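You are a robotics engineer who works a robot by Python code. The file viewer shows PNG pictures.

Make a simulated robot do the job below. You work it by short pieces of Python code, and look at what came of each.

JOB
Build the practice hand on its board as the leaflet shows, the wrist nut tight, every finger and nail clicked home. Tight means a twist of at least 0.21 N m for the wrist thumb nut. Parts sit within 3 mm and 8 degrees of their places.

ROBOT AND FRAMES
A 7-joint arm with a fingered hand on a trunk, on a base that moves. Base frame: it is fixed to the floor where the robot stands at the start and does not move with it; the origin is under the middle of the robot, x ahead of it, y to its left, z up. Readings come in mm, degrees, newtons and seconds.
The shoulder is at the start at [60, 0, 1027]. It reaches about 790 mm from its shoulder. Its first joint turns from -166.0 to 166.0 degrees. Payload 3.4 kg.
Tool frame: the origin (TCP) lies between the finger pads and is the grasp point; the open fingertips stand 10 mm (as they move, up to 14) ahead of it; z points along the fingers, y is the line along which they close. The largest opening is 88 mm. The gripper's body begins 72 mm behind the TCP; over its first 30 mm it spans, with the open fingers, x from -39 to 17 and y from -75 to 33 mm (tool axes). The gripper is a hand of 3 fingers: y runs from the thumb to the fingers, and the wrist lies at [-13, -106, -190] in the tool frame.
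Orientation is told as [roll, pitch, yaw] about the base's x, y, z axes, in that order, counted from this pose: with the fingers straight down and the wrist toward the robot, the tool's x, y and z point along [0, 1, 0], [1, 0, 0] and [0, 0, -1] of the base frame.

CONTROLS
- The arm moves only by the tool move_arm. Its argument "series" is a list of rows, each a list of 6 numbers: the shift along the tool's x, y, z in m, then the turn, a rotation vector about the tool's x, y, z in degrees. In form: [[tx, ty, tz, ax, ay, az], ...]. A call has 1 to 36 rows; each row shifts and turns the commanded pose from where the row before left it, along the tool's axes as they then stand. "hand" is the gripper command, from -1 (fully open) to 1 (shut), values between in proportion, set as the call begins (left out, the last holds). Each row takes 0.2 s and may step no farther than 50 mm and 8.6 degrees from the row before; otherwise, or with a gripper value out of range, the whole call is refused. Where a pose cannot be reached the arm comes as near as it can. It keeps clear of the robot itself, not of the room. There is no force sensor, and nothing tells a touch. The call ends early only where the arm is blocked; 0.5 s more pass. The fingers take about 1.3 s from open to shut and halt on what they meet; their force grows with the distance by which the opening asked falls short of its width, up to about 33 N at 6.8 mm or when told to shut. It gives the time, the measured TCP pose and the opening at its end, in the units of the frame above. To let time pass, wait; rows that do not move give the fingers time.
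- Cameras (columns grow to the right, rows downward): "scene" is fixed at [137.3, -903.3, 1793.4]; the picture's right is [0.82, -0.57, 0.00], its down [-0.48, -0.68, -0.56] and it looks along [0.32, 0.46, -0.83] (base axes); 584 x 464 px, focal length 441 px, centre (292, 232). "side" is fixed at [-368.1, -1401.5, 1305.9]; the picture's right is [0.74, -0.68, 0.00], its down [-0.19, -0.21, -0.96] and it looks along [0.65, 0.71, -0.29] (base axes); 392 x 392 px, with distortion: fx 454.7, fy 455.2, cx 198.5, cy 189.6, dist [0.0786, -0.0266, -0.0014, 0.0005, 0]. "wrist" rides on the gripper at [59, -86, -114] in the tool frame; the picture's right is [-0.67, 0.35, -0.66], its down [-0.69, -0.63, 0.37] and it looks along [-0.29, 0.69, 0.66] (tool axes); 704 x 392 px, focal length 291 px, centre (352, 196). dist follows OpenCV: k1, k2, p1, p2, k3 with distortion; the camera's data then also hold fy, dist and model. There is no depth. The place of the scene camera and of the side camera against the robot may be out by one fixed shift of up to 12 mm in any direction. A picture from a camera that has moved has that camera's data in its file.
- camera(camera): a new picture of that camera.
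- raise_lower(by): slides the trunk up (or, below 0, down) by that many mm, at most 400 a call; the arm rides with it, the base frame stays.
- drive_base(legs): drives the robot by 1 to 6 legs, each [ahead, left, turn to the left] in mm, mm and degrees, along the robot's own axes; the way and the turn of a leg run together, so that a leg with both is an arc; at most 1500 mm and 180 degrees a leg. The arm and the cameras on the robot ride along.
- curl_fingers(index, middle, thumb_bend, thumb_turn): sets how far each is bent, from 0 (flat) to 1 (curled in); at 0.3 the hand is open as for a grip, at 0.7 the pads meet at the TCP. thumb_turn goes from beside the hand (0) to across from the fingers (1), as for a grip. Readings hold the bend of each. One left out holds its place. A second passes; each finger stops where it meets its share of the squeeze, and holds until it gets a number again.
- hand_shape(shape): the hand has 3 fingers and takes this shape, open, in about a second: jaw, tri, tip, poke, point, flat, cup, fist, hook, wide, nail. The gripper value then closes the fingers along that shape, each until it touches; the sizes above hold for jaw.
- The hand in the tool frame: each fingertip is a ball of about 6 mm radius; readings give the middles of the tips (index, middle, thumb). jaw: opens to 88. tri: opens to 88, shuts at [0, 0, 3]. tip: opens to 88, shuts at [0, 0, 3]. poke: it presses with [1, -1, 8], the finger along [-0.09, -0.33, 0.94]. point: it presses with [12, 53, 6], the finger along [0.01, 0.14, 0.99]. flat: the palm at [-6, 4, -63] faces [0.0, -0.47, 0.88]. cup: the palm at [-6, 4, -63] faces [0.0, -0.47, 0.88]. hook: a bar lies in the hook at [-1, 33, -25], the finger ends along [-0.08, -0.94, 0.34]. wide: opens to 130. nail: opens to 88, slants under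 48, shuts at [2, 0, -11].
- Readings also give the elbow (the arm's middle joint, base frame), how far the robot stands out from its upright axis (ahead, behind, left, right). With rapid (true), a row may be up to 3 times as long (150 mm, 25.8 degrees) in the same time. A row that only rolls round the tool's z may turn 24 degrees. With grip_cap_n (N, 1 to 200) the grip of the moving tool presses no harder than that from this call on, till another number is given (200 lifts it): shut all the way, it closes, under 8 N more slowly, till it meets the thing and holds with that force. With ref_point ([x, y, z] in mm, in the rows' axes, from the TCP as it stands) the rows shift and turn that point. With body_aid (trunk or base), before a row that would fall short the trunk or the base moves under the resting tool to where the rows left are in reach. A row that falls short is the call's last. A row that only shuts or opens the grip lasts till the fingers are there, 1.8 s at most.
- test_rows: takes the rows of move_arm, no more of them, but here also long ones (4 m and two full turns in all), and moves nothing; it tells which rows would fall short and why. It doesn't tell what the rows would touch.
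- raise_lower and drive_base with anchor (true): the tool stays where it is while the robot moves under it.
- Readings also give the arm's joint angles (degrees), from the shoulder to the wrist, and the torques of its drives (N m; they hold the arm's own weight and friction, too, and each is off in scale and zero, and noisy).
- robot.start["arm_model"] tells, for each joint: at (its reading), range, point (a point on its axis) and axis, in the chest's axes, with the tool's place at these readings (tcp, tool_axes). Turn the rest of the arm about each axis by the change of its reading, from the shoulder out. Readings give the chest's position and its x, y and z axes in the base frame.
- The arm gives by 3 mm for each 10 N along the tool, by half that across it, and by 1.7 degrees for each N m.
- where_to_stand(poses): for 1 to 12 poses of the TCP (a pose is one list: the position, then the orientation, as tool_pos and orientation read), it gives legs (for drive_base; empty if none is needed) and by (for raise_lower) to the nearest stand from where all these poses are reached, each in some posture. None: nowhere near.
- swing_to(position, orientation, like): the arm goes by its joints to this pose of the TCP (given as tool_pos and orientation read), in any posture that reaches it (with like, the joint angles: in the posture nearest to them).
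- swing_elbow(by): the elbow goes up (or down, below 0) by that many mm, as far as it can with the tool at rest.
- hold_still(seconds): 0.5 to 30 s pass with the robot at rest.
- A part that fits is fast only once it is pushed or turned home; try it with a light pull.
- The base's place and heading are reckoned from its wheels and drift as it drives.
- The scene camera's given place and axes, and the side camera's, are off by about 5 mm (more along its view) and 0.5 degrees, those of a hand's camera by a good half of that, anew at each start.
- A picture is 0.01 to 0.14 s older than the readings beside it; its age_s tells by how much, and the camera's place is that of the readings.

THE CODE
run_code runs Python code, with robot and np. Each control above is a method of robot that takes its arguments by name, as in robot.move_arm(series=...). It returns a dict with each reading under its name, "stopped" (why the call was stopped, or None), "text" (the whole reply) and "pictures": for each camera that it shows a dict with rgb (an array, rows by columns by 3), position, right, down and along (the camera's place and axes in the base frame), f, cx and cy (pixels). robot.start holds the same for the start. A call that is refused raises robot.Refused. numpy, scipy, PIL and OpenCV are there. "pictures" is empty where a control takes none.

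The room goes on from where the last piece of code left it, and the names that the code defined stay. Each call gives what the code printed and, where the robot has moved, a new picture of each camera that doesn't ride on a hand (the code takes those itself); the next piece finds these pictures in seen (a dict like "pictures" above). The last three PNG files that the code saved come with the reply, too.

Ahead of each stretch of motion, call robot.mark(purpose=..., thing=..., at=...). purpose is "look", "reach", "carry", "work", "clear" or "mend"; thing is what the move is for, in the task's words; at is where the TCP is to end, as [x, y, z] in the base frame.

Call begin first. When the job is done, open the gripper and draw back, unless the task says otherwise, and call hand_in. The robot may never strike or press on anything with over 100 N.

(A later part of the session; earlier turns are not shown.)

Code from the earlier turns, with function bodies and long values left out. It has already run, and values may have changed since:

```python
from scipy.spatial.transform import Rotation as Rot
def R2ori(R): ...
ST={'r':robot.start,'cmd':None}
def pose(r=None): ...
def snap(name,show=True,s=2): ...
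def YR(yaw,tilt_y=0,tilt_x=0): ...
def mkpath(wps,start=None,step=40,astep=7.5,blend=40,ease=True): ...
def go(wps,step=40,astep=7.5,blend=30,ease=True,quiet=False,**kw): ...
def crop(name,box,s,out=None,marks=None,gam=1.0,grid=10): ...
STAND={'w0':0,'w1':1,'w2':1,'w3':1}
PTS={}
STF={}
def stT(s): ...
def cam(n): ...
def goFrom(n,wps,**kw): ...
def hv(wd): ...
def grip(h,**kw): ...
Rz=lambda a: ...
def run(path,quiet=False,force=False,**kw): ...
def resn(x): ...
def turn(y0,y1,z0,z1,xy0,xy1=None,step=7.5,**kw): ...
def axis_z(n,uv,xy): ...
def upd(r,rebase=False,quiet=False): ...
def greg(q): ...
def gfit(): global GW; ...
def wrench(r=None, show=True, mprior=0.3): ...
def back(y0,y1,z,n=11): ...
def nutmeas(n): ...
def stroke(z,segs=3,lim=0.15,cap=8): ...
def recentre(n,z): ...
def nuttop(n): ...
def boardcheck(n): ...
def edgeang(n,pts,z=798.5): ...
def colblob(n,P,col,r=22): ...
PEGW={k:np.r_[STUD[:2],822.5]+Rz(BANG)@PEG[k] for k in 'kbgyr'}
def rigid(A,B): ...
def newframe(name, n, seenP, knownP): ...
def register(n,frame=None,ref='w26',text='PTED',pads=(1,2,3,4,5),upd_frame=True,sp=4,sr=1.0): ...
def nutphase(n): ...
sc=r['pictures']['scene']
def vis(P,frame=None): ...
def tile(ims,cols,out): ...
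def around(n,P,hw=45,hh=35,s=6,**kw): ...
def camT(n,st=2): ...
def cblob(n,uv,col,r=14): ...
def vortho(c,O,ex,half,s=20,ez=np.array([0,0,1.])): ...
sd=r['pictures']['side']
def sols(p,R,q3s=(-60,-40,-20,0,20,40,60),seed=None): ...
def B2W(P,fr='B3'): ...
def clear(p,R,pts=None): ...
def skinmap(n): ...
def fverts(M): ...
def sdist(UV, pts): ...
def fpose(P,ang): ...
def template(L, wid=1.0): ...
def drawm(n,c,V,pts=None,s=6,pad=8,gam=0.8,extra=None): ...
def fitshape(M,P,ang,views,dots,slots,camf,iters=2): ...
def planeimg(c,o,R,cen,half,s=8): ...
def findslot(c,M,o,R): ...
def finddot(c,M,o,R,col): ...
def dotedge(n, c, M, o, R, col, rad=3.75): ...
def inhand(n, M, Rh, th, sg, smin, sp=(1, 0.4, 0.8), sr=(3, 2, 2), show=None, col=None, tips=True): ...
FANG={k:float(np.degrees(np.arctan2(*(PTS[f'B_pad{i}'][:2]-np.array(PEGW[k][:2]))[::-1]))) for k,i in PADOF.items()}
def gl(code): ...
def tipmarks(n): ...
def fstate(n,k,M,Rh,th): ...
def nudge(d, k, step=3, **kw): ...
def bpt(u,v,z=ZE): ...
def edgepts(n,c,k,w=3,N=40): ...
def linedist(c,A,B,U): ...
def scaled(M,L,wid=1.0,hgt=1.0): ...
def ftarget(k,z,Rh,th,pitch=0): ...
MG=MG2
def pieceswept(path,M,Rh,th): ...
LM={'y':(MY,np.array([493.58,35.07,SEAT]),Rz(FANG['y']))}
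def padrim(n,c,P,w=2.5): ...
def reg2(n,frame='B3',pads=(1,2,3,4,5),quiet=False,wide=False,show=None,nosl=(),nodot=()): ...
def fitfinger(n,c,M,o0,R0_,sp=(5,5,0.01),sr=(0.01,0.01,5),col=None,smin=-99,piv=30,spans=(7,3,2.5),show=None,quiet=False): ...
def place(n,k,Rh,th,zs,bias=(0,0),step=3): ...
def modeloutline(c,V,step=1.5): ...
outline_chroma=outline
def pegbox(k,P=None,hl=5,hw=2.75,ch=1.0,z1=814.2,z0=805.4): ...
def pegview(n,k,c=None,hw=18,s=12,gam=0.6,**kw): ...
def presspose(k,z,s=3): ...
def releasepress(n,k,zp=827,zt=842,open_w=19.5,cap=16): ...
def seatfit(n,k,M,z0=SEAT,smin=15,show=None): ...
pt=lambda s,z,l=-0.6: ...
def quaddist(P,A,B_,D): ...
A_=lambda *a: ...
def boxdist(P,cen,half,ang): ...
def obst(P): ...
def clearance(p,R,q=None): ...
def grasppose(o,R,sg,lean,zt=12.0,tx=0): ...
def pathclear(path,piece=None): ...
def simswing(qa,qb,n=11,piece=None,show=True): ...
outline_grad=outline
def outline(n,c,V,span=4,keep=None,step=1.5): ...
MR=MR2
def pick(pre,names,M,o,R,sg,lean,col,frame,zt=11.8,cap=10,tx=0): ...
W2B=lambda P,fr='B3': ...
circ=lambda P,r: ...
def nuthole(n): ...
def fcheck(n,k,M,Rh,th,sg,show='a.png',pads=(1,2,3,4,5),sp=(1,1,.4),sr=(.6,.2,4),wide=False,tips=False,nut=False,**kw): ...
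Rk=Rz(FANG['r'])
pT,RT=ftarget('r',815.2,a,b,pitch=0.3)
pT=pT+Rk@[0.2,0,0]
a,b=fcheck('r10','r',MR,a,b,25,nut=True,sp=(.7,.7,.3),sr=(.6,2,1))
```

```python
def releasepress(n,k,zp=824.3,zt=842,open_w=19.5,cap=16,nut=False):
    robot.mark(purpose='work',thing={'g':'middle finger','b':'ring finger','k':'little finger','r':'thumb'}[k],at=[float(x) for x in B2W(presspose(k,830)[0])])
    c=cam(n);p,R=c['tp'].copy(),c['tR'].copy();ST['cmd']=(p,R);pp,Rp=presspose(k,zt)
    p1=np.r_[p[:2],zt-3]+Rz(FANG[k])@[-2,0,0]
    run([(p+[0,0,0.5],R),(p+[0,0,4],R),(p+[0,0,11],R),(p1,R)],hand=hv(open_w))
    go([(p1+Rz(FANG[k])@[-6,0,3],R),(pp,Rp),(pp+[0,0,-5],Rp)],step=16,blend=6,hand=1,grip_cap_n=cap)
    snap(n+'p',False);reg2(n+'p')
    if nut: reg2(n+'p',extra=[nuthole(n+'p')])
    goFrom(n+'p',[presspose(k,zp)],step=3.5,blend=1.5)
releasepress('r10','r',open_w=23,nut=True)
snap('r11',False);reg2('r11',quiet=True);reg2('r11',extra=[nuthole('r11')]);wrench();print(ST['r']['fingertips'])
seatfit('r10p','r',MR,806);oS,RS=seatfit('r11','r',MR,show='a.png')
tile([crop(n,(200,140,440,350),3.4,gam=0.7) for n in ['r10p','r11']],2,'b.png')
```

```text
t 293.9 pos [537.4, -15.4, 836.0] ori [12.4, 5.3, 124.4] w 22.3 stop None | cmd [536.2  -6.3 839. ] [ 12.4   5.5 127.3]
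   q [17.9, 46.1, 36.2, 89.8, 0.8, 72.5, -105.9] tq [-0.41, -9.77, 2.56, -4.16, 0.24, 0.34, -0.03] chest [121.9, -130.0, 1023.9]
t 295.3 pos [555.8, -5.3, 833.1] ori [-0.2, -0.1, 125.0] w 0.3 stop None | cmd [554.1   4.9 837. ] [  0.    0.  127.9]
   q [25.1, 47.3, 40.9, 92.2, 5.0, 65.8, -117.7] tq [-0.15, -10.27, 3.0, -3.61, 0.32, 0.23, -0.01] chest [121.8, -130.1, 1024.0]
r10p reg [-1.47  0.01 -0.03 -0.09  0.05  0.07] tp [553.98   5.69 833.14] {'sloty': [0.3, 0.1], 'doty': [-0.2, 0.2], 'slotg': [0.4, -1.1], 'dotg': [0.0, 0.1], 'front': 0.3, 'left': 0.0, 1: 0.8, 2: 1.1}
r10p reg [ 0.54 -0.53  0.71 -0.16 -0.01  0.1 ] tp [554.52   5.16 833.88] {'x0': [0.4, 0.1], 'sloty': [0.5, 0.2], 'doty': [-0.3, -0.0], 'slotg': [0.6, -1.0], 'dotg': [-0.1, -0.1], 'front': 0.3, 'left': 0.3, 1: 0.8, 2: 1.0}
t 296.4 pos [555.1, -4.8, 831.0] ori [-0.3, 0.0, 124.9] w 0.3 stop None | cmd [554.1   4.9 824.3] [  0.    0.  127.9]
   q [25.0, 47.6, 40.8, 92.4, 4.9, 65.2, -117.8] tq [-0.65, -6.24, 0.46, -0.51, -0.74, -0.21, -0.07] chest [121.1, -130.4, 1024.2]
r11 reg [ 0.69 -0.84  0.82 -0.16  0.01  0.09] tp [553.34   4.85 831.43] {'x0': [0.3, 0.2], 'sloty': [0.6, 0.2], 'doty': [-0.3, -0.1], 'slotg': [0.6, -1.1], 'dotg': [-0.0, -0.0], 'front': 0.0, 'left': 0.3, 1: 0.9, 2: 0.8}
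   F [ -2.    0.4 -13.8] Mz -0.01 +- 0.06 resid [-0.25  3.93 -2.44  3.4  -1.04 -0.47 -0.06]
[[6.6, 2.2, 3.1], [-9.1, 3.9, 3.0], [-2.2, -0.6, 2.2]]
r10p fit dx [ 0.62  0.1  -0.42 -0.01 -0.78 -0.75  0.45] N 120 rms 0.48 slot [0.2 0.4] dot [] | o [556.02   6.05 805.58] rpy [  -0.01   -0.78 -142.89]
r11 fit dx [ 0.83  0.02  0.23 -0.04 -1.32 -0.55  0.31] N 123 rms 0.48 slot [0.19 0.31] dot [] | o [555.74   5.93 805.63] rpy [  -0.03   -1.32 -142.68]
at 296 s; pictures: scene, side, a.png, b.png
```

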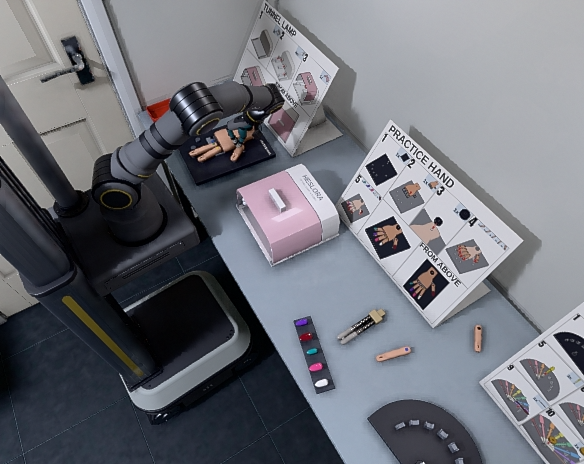

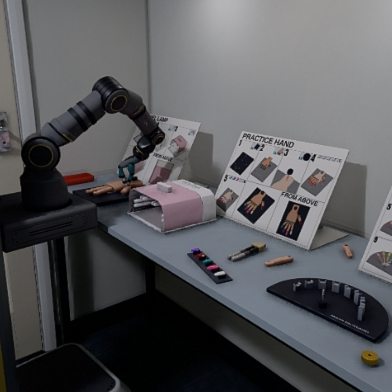

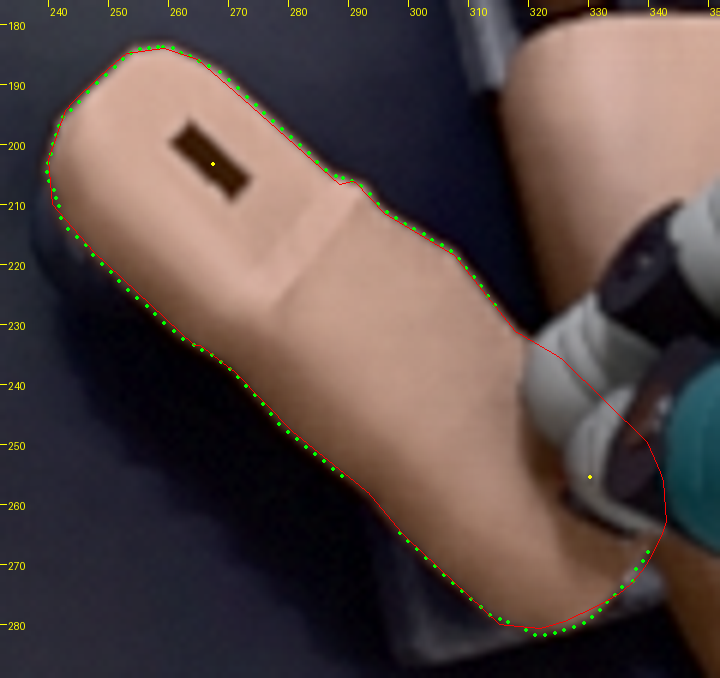

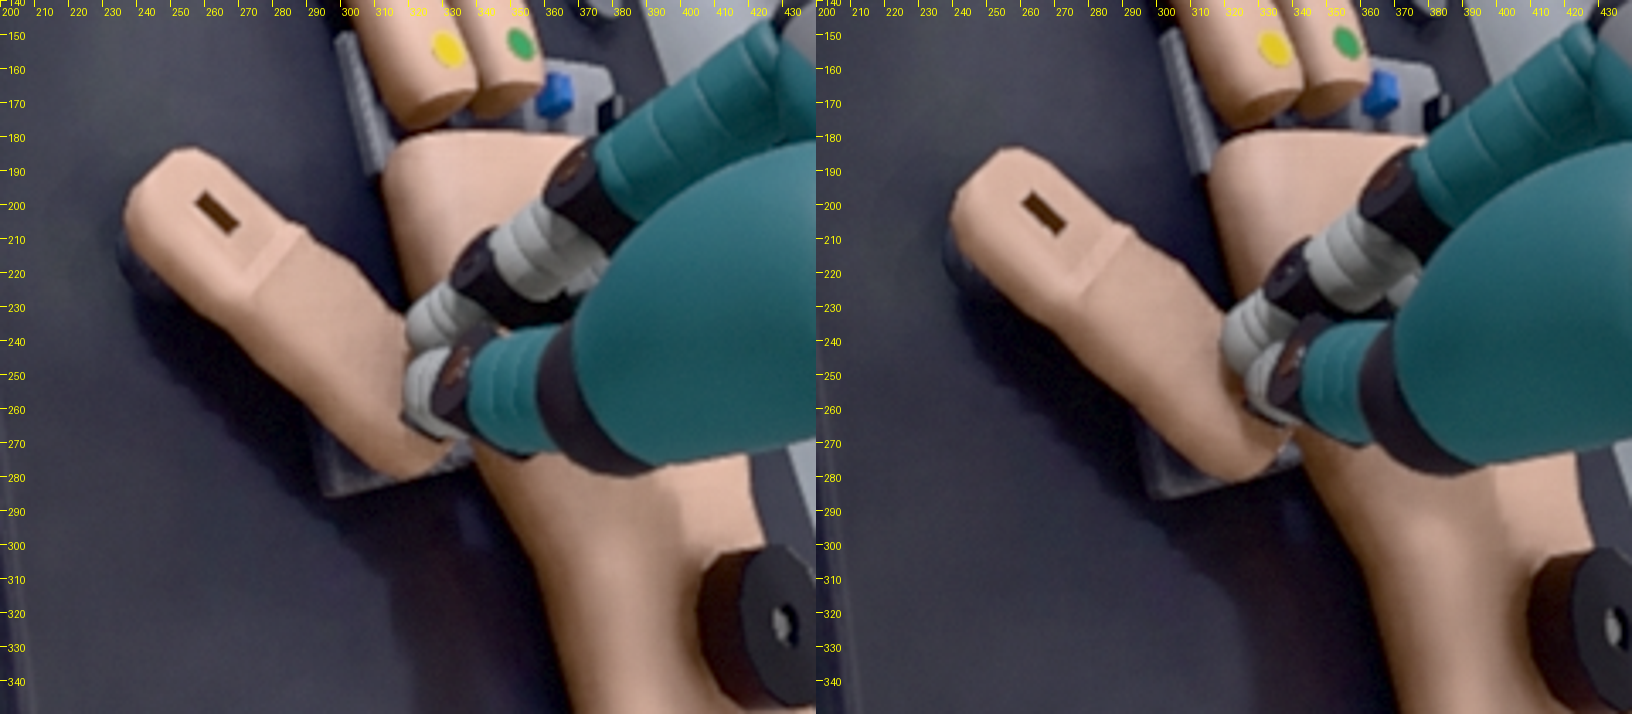

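```python
nudge([0,0,-1.5],'r',step=1.5);wrench();print(ST['r']['fingertips'])
LM['r']=(MR,A_(555.9,6.0,805.7),Rz(-142.7)@Rot.from_euler('y',-0.9,degrees=True).as_matrix())
# where to stand for the ring finger, the board and the nails
oB,RB=fpose((542.4,-761.4),160.9);MB=scaled(MG,61.7)
pB,RBt=grasppose(oB,RB,38,0)
pPl=B2W(np.r_[PEGW['b'][:2],822]+Rz(FANG['b'])@[39,0,0])
for by in (-330,-380,-420,-460):
    sh=A_(125+60,by,1024);f=lambda p,R:round(float(np.linalg.norm(p+R@[-13,-106,-190]-sh)))
    print(by,'blue',f(pB,RBt),'place ring',f(pPl,YR(72)),'nail white',f(A_(341,-705,798),YR(74)),'nail purple',f(A_(388,-575,798),YR(74)),'little tip',f(A_(470,112,825),YR(59)),'thumb tip',f(A_(521,-28,825),YR(125)),'little base',f(A_(507,92,830),YR(59)))
```

```text
t 296.9 pos [554.8, -4.6, 830.9] ori [-0.3, -0.1, 125.0] w 0.3 stop None | cmd [554.1   4.9 822.8] [  0.    0.  127.9]
   q [25.0, 47.6, 40.8, 92.4, 4.9, 65.3, -117.9] tq [-0.14, -4.57, -0.89, -0.79, -1.26, -0.66, -0.17] chest [121.7, -129.1, 1022.9]
   F [ -0.4  -0.4 -18.2] Mz 0.03 +- 0.06 resid [ 0.26  5.64 -3.76  3.12 -1.55 -0.93 -0.16]
[[6.6, 2.2, 3.1], [-9.4, 2.7, 2.8], [-1.5, -2.5, 1.1]]
-330 blue 604 place ring 404 nail white 502 nail purple 399 little tip 421 thumb tip 464 little base 428
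-380 blue 562 place ring 444 nail white 454 nail purple 355 little tip 463 thumb tip 490 little base 467
-420 blue 528 place ring 477 nail white 416 nail purple 322 little tip 497 thumb tip 514 little base 499
-460 blue 496 place ring 511 nail white 379 nail purple 291 little tip 532 thumb tip 539 little base 533
at 297 s; pictures: scene, side
```

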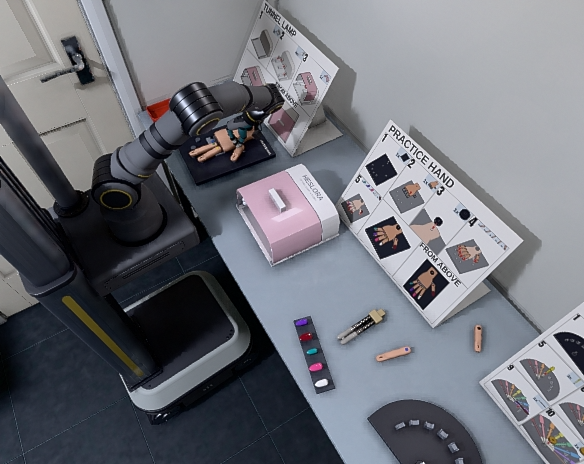

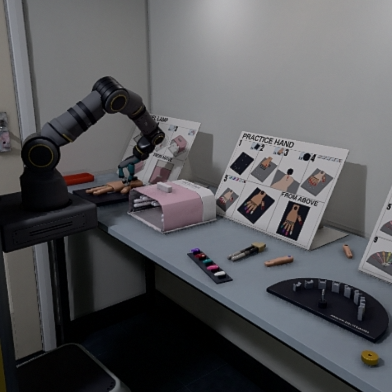

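```python
tile([around('w2',(703,-836,790),hw=25,hh=25,s=10,gam=0.8),crop(sc,(460,315,500,365),10),crop(sd,(325,230,370,275),11)],3,'a.png')
oK,RK=fpose((720,-822),220.5)
def gp2(o,R,sg,lean,zt=12.0,tx=0):
    ang=np.degrees(np.arctan2(R[1,0],R[0,0]));Rt=YR(ang+90,lean,tx);tipc=o+R@[sg,0,zt-3];return tipc-3*Rt[:,2],Rt
for lean in (0,10,15,20,25):
    for tx in (0,6):
        p,R=gp2(oK,RK,33,lean,tx=tx);print(lean,tx,'wrist',(p+R@[-13,-106,-190]).round(0),clearance(p,R))
for lean in (10,20):
    Rw=stT('B3')[0].T@Rz(FANG['k']);p,R=gp2(B2W(np.r_[PEGW['k'][:2],810]),Rw,34,lean,tx=5);print('place',p,R2ori(R),(p+R@[-13,-106,-190]).round(0));sols(p,R)
```

```text
0 0 wrist [ 616. -771.  982.] [(-11, 'cam', 'handleaf'), (18, 'body', 'handleaf'), (30, 'thumb', 'handleaf')]
0 6 wrist [ 630. -787.  992.] [(-15, 'cam', 'handleaf'), (22, 'body', 'handleaf'), (28, 'body', 'fanleaf')]
10 0 wrist [ 591. -793.  976.] [(7, 'cam', 'handleaf'), (24, 'fing', 'fanleaf'), (26, 'body', 'fanleaf')]
10 6 wrist [ 604. -808.  986.] [(2, 'cam', 'handleaf'), (19, 'body', 'fanleaf'), (23, 'fing', 'fanleaf')]
15 0 wrist [ 579. -803.  972.] [(15, 'cam', 'handleaf'), (18, 'fing', 'fanleaf'), (22, 'body', 'fanleaf')]
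15 6 wrist [ 591. -818.  982.] [(10, 'cam', 'handleaf'), (15, 'body', 'fanleaf'), (17, 'fing', 'fanleaf')]
20 0 wrist [ 567. -814.  965.] [(12, 'fing', 'fanleaf'), (19, 'body', 'fanleaf'), (23, 'cam', 'handleaf')]
20 6 wrist [ 579. -828.  976.] [(11, 'body', 'fanleaf'), (11, 'fing', 'fanleaf'), (19, 'cam', 'handleaf')]
25 0 wrist [ 555. -823.  958.] [(7, 'fing', 'fanleaf'), (16, 'body', 'fanleaf'), (31, 'cam', 'handleaf')]
25 6 wrist [ 567. -837.  968.] [(5, 'fing', 'fanleaf'), (9, 'body', 'fanleaf'), (28, 'cam', 'handleaf')]
place [481.1 108.4 821.9] [  10.     5.  -120.8] [ 488.  209. 1015.]
    [-89.  61. -60.  90.  29.  84. 147.] margin 25 elbow [ 217.  107. 1134.]
    [-77.  50. -40.  90.  12.  79. 160.] margin 12 elbow [ 253.   76. 1172.]
    [-63.  44. -20.  90.  -2.  78. 170.] margin 2 elbow [ 286.   46. 1190.]
    [ -19.   50.   40.   90.  -38.   88. -164.] margin 8 elbow [ 379.  -39. 1172.]
    [  -7.   61.   60.   90.  -53.   97. -155.] margin 17 elbow [ 414.  -71. 1134.]
place [480.7 108.7 821.8] [  20.     5.  -120.8] [ 461.  226. 1004.]
    [-93.  62. -60.  91.  25.  81. 157.] margin 15 elbow [ 198.  111. 1129.]
    [-81.  50. -40.  91.   7.  77. 170.] margin 2 elbow [ 237.   83. 1169.]
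    [ -52.   42.    0.   91.  -20.   79. -170.] margin 2 elbow [ 307.   29. 1192.]
    [ -36.   44.   20.   91.  -32.   83. -162.] margin 10 elbow [ 340.    3. 1187.]
    [ -22.   50.   40.   91.  -44.   90. -154.] margin 18 elbow [ 375.  -26. 1169.]
    [ -10.   62.   60.   91.  -59.  100. -145.] margin 15 elbow [ 412.  -57. 1129.]
at 297 s; pictures: a.png
```

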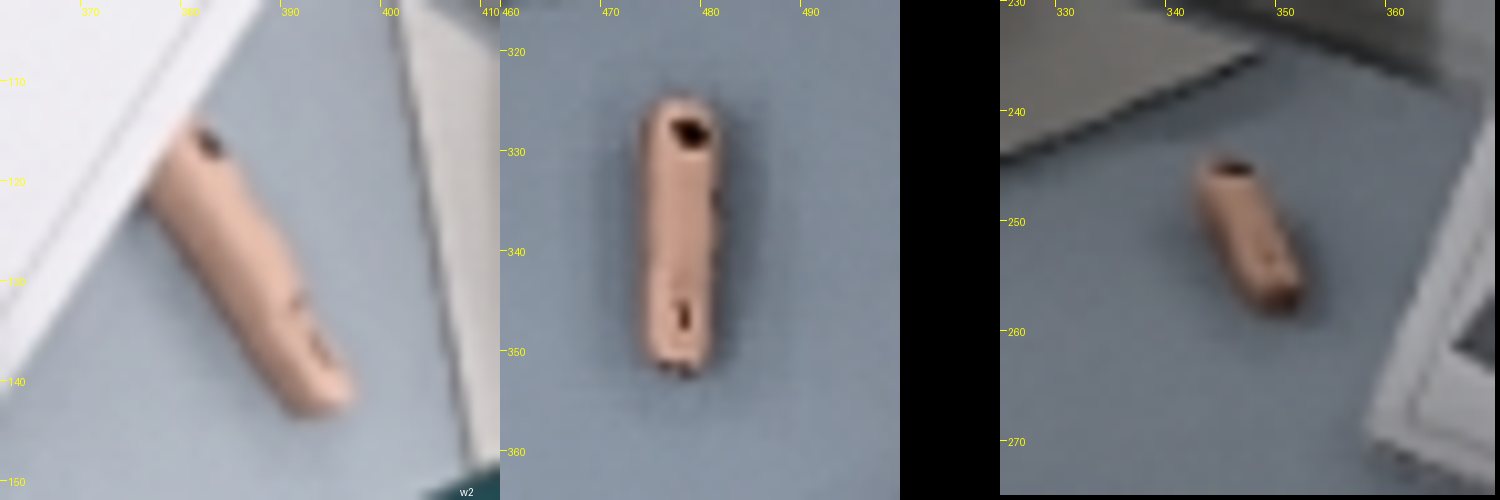

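```python
robot.mark(purpose='clear',thing='thumb (red dot)',at=[520,-40,955])
p,R=pose();ST['cmd']=(p+[0,0,-5.5],R)
go([(p+[0,0,30],R),(A_(520,-40,955),YR(95))],step=42,astep=8.4,blend=20)
robot.mark(purpose='reach',thing='ring finger (blue dot)',at=[float(x) for x in pB])
r=upd(robot.drive_base(legs=[[-10,-320,0]]),True);print(r['text'])
STF[3]=STF[2].copy();snap('b0');STAND['b0']=3
```

```text
t 298.7 pos [523.0, -41.4, 952.6] ori [0.4, -0.1, 94.8] w 0.3 stop None | cmd [520. -40. 955.] [ 0.  0. 95.]
   q [46.3, 14.7, 47.9, 110.9, 28.9, 65.2, -107.3] tq [-0.73, -5.29, 0.88, -5.12, 0.27, 0.31, 0.03] chest [122.0, -129.6, 1023.1]
t 301.6 pos [514.3, -364.1, 951.8] ori [0.3, 0.0, 94.9] w 0.3 stop None | cmd [ 514.3 -364.1  951.8] [ 0.3  0.  94.9]
   q [46.2, 14.8, 47.9, 110.8, 28.8, 65.2, -107.3] tq [-0.29, -5.66, 1.17, -4.88, 0.34, 0.21, -0.02] chest [114.5, -451.8, 1022.7]
time_s: 301.6
tool_pos: [514.3, -364.1, 951.8]
orientation: [0.3, 0.0, 94.9]
width: 0.3
shape: jaw
bend: [0.72, 0.7, 0.7, 1.0]
fingertips: [[3.3, -2.5, 2.4], [-9.9, 5.5, 4.4], [-2.8, 2.3, -0.4]]
joint angles: [46.2, 14.8, 47.9, 110.8, 28.8, 65.2, -107.3]
joint torques: [-0.29, -5.66, 1.17, -4.88, 0.34, 0.21, -0.02]
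elbow: [255.1, -499.0, 1272.0]
trunk travel left (down, up): [-496.0, 94.0]
robot x, y, heading: [118.6, -449.9, 0.0]
stands out: [468.0, 279.0, 272.0, 271.0]
chest position: [114.5, -451.8, 1022.7]
chest axes: [[1.0, 0.0035, 0.0003], [-0.0035, 1.0, -0.0005], [-0.0003, 0.0005, 1.0]]
at 302 s; pictures: scene, side, b0.png
```

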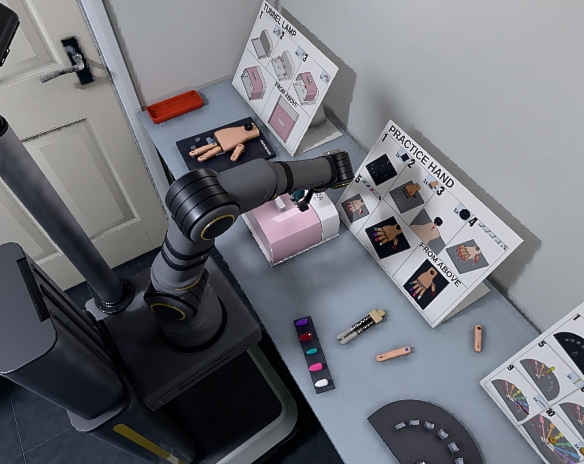

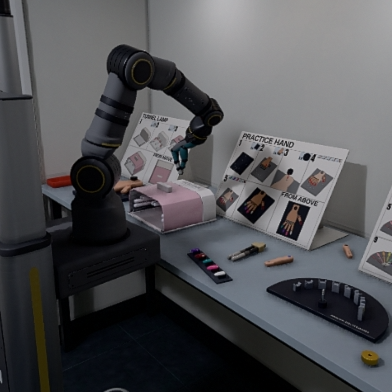

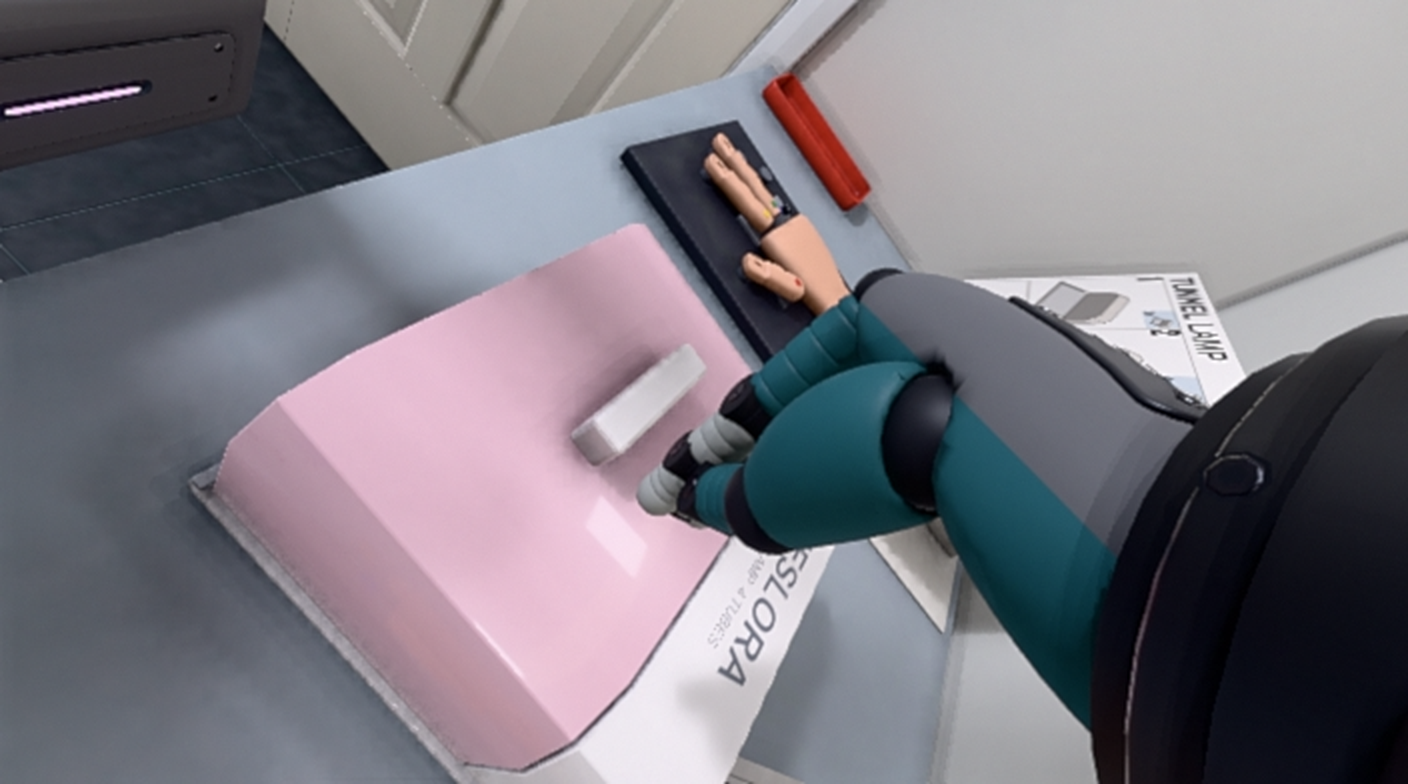

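```python
c=cam('b0');ST['cmd']=(c['tp'].copy(),c['tR'].copy())
path=mkpath([(A_(510,-520,940),YR(85)),(pB+[0,25,95],YR(73)),(pB+[0,0,55],RBt)],step=45,astep=8.4,blend=30);print(pathclear(path))
run(path,hand=hv(40));snap('b1');STAND['b1']=3
o1,R1,inf=fitfinger('b1',cam('b1'),MB,oB,RB,col='b',show='a.png',spans=(12,7,3,2.5))
```

```text
[((39, 'tips', 'lamp'), [514.0, -378.0, 951.0]), ((51, 'tips', 'lamp'), [513.0, -419.0, 948.0]), ((53, 'tips', 'lamp'), [511.0, -462.0, 944.0])]
t 306.6 pos [506.0, -750.0, 849.4] ori [0.2, 0.1, 71.3] w 37.2 stop None | cmd [ 506.5 -749.   846.5] [ 0.   0.  70.9]
   q [65.5, 52.3, 21.4, 69.3, 14.6, 80.6, -125.0] tq [-0.21, -12.39, 1.78, -4.38, 0.33, 0.26, -0.04] chest [114.6, -452.7, 1022.8]
b1 fit dx [ 2.23  0.21  0.   -0.    0.   -0.48 -0.52] N 112 rms 0.30 slot [-0.14 -0.14] dot [] | o [ 540.14 -761.11  779.5 ] rpy [ -0.     0.   160.42]
at 307 s; pictures: scene, side, b1.png, a.png
```

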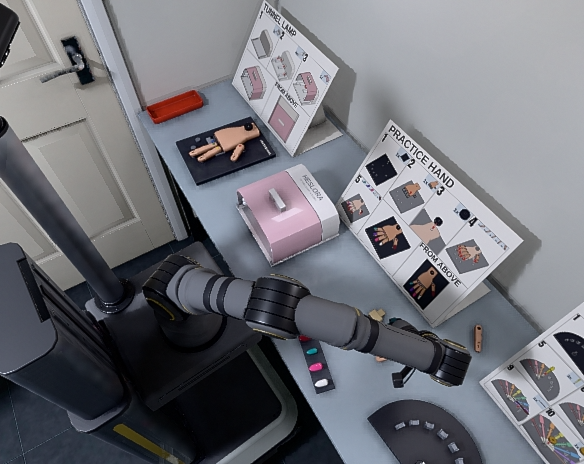

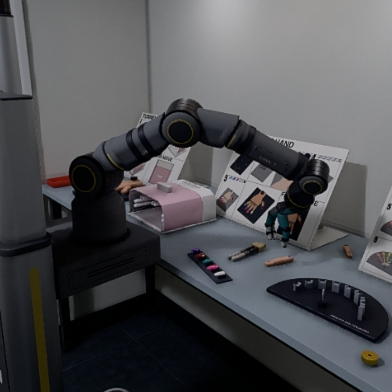

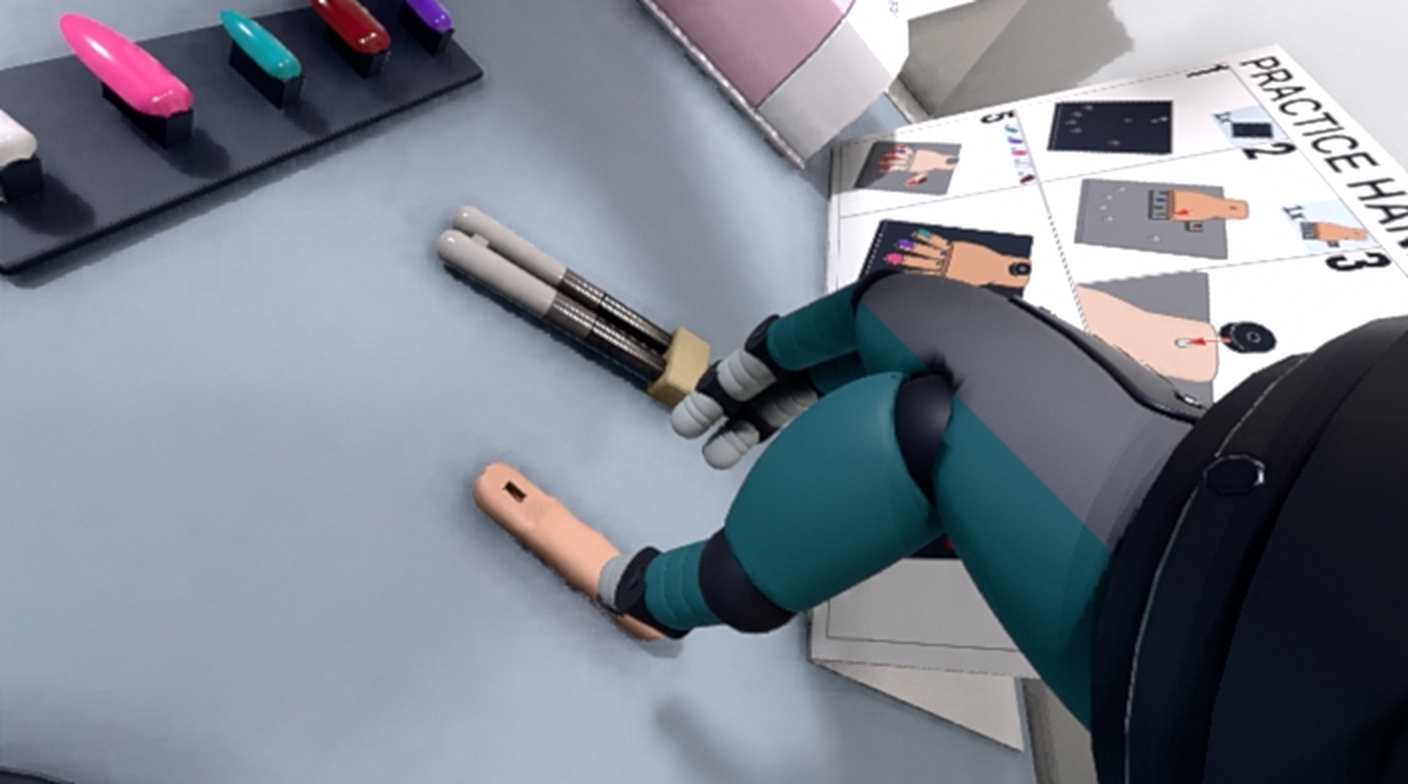

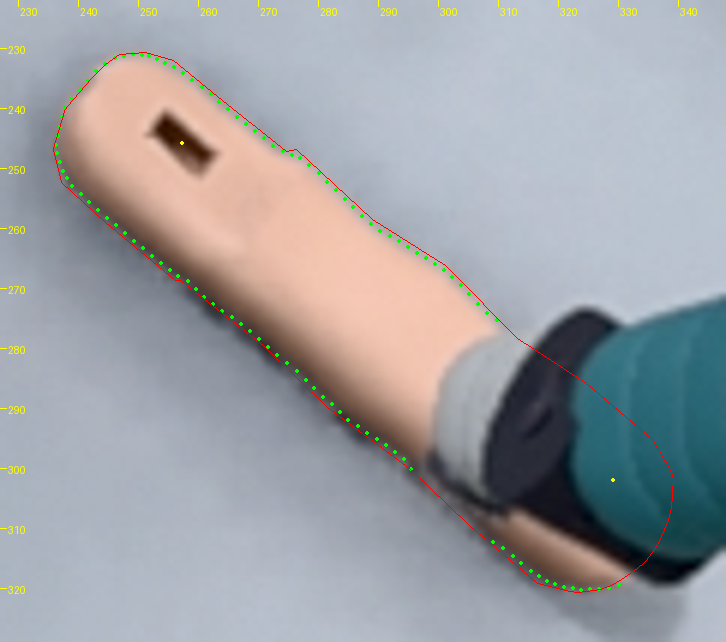

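```python
camS=lambda n:camT(n,STAND[n])
bd={};bs={};est=[]
for n in ['w3','w5','w6','w8']:
    o,R,inf=fitfinger(n,camS(n),MB,oB,RB,col='b',quiet=True);est.append([*o[:2],np.degrees(np.arctan2(R[1,0],R[0,0]))]);print(n,np.round(est[-1],1),inf['N'],inf['us'],inf['ud'])
    if inf['us'] is not None: bs[n]=inf['us']
    if inf['ud'] is not None: bd[n]=inf['ud']
est=np.mean(est,0);STF[3]=STF[3]+[est[0]-o1[0],est[1]-o1[1],0];print(STF[3])
o1,R1,inf=fitfinger('b1',cam('b1'),MB,*fpose(est[:2],est[2]),col='b');bs['b1']=inf['us']
MB2,PB,AB,ims=fitshape(scaled(MG,61.7,0.96),est[:2],est[2],['b1','w3','w5','w6','w8'],bd,bs,camS,iters=2);tile(ims,3,'a.png')
o1,R1,inf=fitfinger('b1',cam('b1'),MB2,*fpose(PB,AB),col='b')
```

```text
w3 [ 542.5 -761.5  160.2] 85 [346.9  98.9] None
w5 [ 540.8 -762.8  160.4] 96 [376.3 104.6] None
w6 [ 541.4 -762.6  160.4] 106 [396.4  81.5] None
w8 [ 542.5 -762.5  160.3] 80 [326.7 118.6] None
[ 1.1  0.5 -0.2]
b1 fit dx [-0.02  0.05  0.   -0.    0.    0.08 -0.51] N 113 rms 0.34 slot [-0.12 -0.12] dot [] | o [ 541.81 -762.35  779.5 ] rpy [ -0.     0.   160.41]
{'s': array([-10. ,  -7.6,  -1. ,   6.1,  17.2,  29.2,  39.3,  51. ,  51.3,  61.5,  67.1,  70.6,  72.7]), 'a': array([5.3, 7.8, 8.4, 8.6, 8. , 8.5, 7.7, 8. , 8. , 8. , 7.6, 6. , 3.3]), 't': array([15.3, 16.8, 12. , 17.5, 16.1, 17.3, 15.5, 15.7, 13.3, 12.6, 12.8, 12.8, 12.4]), 'b': array([1.3, 0.7, 0.4, 0.6, 0.6, 0.4, 0.5, 0.6, 0.8, 1. , 1.3, 2.8, 6.4]), 'n': 3.0979733652414057, 'L': 61.5667847756328, 'zd': 12.146827663154964, 'zs': 12.29720781686421} [ 541.2 -762.7] 160.35 [[ 0.9 -0.7  0.4  0.  -0.8]
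 [-0.1  0.3  0.3  0.1 -0.3]]
b1 fit dx [-0.39 -0.43  0.   -0.    0.   -0.01  0.05] N 110 rms 0.18 slot [0.02 0.01] dot [] | o [ 541.75 -762.45  779.5 ] rpy [ -0.     0.   160.34]
at 307 s; pictures: a.png
```

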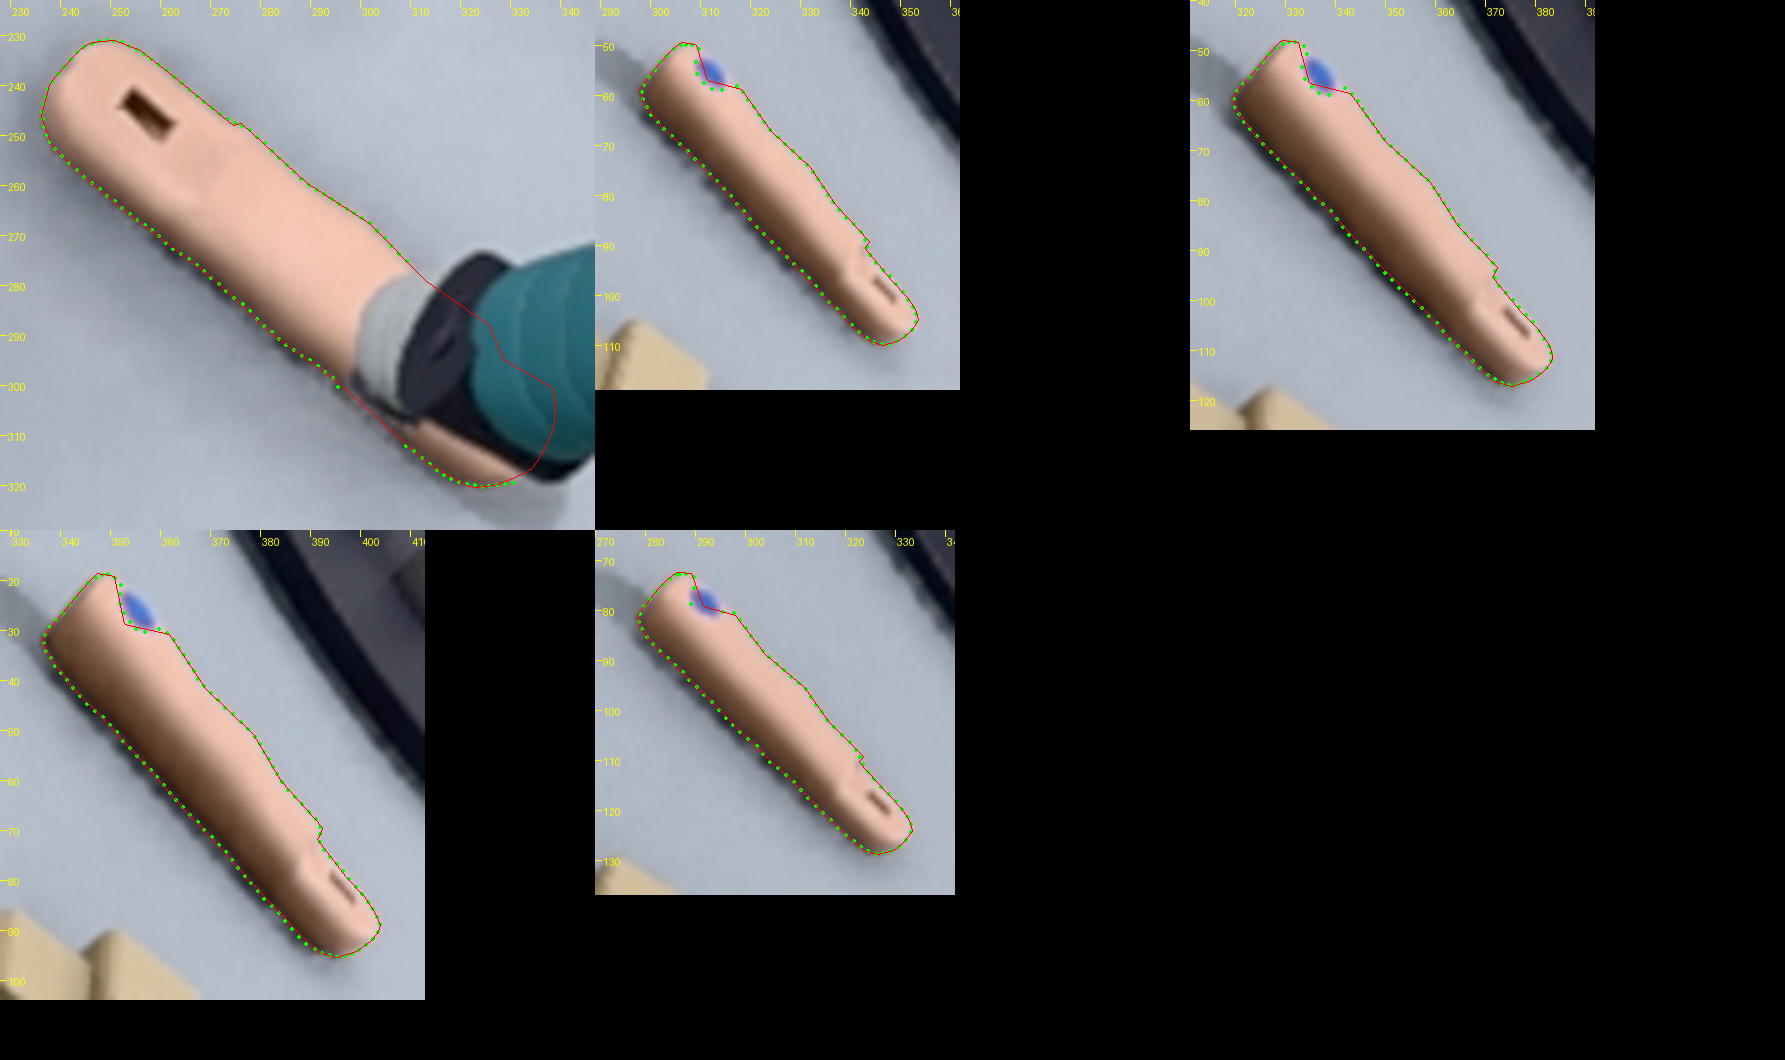

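```python
bd={n:np.array(cblob(n,u,'b',5)) for n,u in dict(w3=(312,55.7),w5=(337,55.5),w6=(355.7,26),w8=(292,78.5)).items()};print(bd)
MASK={n:[(u,7)] for n,u in bd.items()}
def outline(n,c,V,span=4,keep=None,step=1.5):
    k2=lambda p:(keep is None or keep(p)) and all(np.linalg.norm(p-u)>r for u,r in MASK.get(n,[]))
    return (outline_grad if str(STAND.get(n,'')).startswith('B') else outline_chroma)(n,c,V,span,k2,step)
MB2,PB,AB,ims=fitshape(scaled(MG,61.7,0.96),est[:2],est[2],['b1','w3','w5','w6','w8'],bd,bs,camS,iters=2);tile(ims,3,'a.png')
o1,R1,inf=fitfinger('b1',cam('b1'),MB2,*fpose(PB,AB),col='b');MB=MB2
print(np.linalg.norm(PTS['B_pad2'][:2]-PEGW['b'][:2]))
```

```text
{'w3': array([312.5,  55.5]), 'w5': array([337.1,  55. ]), 'w6': array([355.7,  26.2]), 'w8': array([292.3,  78.3])}
{'s': array([-9.5, -8.6, -3.5,  7.3, 17.1, 29.6, 39.6, 51.5, 51.8, 61.5, 67.1, 71. , 73.2]), 'a': array([4.6, 7.1, 8.8, 8.7, 8. , 8.6, 7.7, 8. , 8.1, 8. , 7.7, 6.1, 3.5]), 't': array([15.4, 16.4, 17.2, 17.4, 16. , 17.2, 15.5, 15.6, 13.2, 12.5, 12.7, 12.8, 12.4]), 'b': array([1.4, 0.9, 0.4, 0.5, 0.6, 0.4, 0.5, 0.6, 0.7, 1. , 1.1, 2.6, 6.2]), 'n': 3.0944800653286215, 'L': 62.07664098030831, 'zd': 17.370380537479537, 'zs': 12.219796379414607} [ 542.1 -762.5] 160.39 [[ 0.2 -0.5  0.7  0.2 -0.5]
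 [ 0.1  0.2  0.2  0.  -0.4]]
b1 fit dx [-0.14 -0.05  0.   -0.    0.   -0.01  0.01] N 111 rms 0.13 slot [-0.02 -0.01] dot [] | o [ 542.24 -762.55  779.5 ] rpy [ -0.     0.   160.38]
62.23549655817993
at 307 s; pictures: a.png
```

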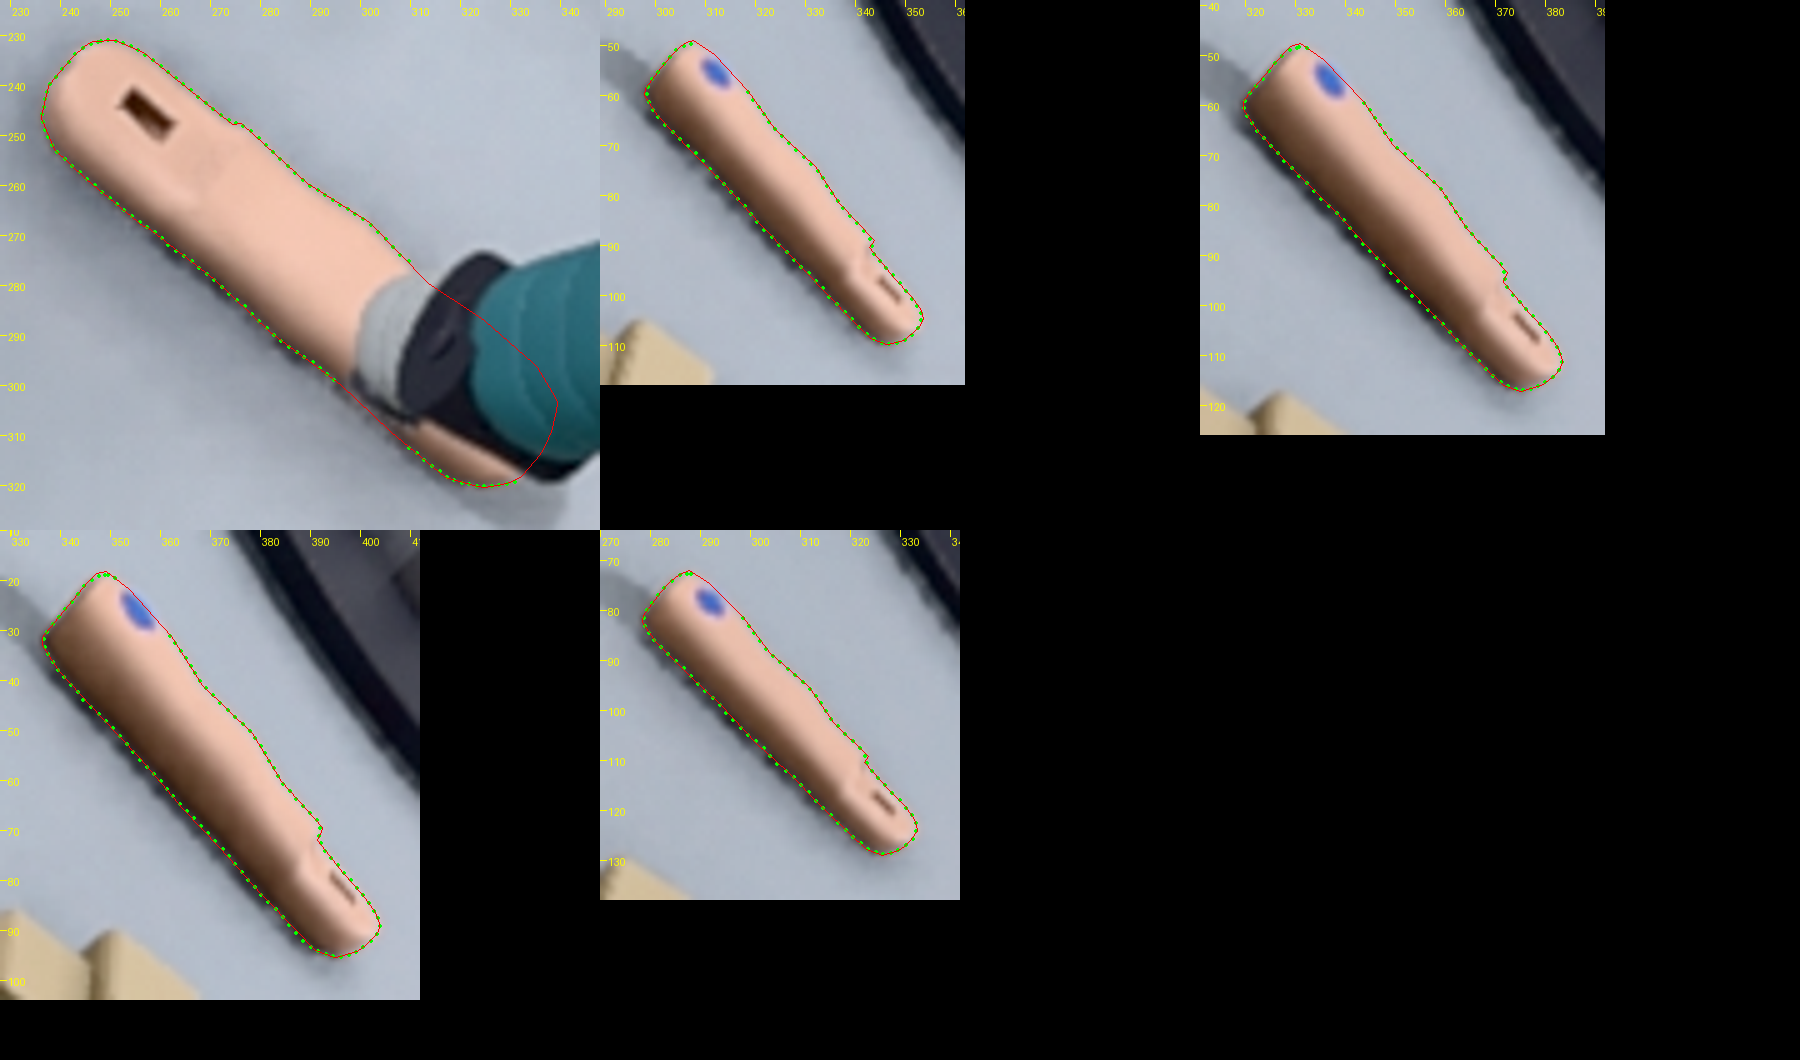

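```python
MOUTHS={'y':-1.1,'g':-0.9,'r':-1.7,'b':-0.45,'k':-1.0}
def pick(pre,names,M,o,R,sg,lean,col,frame,zt=11.8,cap=10,tx=0,rev=False,adj=(0,0,0)):
    pg,Rg=(gp2 if rev else grasppose)(o,R,sg,lean,zt,tx);pg=pg+Rg[:,1]*0.6+np.array(adj,float)
    goFrom(pre,[(pg,Rg)],step=14,blend=9);n1,n2=names;snap(n1,False);STAND[n1]=frame
    o,R,inf=fitfinger(n1,cam(n1),M,o,R,col=col,smin=-99 if rev else sg-8);c=cam(n1);rel=R.T@(c['tp']+3*c['tR'][:,2]-o);print('pad middle in piece frame',rel)
    if not(inf['N']>45 and abs(rel[1])<3 and abs(rel[2]-(zt-3))<2): raise RuntimeError('off')
    Rh,th=c['tR'].T@R,c['tR'].T@(o-c['tp']);ST['pre']=(Rh,th,o,R);print('before',th,th+Rh@[sg,0,9])
    grip(1,grip_cap_n=cap);snap(n2,False);STAND[n2]=frame
    if not rev: return inhand(n2,M,Rh,th,sg,sg+8,sp=(1,0.6,0.6),sr=(0.8,0.15,4),show='a.png')
RhB,thB=pick('b1',('b2','b3'),MB,o1,R1,39,0,'b',3,adj=(0,0,1.2))
tile([crop(n,(250,170,420,330),4.5,gam=0.7) for n in ['b2','b3']],2,'b.png')
```

```text
t 308.1 pos [509.0, -750.9, 791.3] ori [0.2, 0.2, 70.6] w 37.2 stop None | cmd [ 505.7 -748.9  792.5] [ 0.   0.  70.4]
   q [64.9, 59.1, 20.4, 68.5, 13.8, 75.1, -127.4] tq [-0.32, -12.26, 1.84, -4.36, 0.27, 0.27, -0.05] chest [114.7, -452.8, 1022.8]
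b2 fit dx [-1.93  0.33  0.    0.   -0.   -0.02  0.07] N 95 rms 0.19 slot [-0.08  0.09] dot [] | o [ 543.94 -763.51  779.5 ] rpy [  0.    -0.   160.36]
pad middle in piece frame [38.4  0.7  9.1]
before [-38.4   0.7  12. ] [0.6 0.7 3.1]
t 309.7 pos [509.0, -750.9, 791.6] ori [0.1, 0.2, 70.6] w 9.6 stop None | cmd [ 505.7 -748.9  792.5] [ 0.   0.  70.4]
   q [64.9, 59.1, 20.5, 68.6, 13.8, 75.0, -127.4] tq [-0.29, -12.33, 1.81, -4.31, 0.28, 0.35, -0.02] chest [114.7, -452.8, 1022.7]
   tips [[5.0, 11.9, 4.0], [-9.4, 11.5, 3.9], [0.1, -13.1, 2.6]] bend [0.64, 0.64, 0.66, 1.0]
b3 in hand: dx [ 0.1  -1.11  0.22  0.53 -0.03 -3.96  0.02] N 99 rms 0.19 slot True | origin [-38.2   -2.59  11.76] axis at grip [0.72 0.21 2.86] rpy [ 0.42  0.14 -4.01]
at 310 s; pictures: scene, side, a.png, b.png
```

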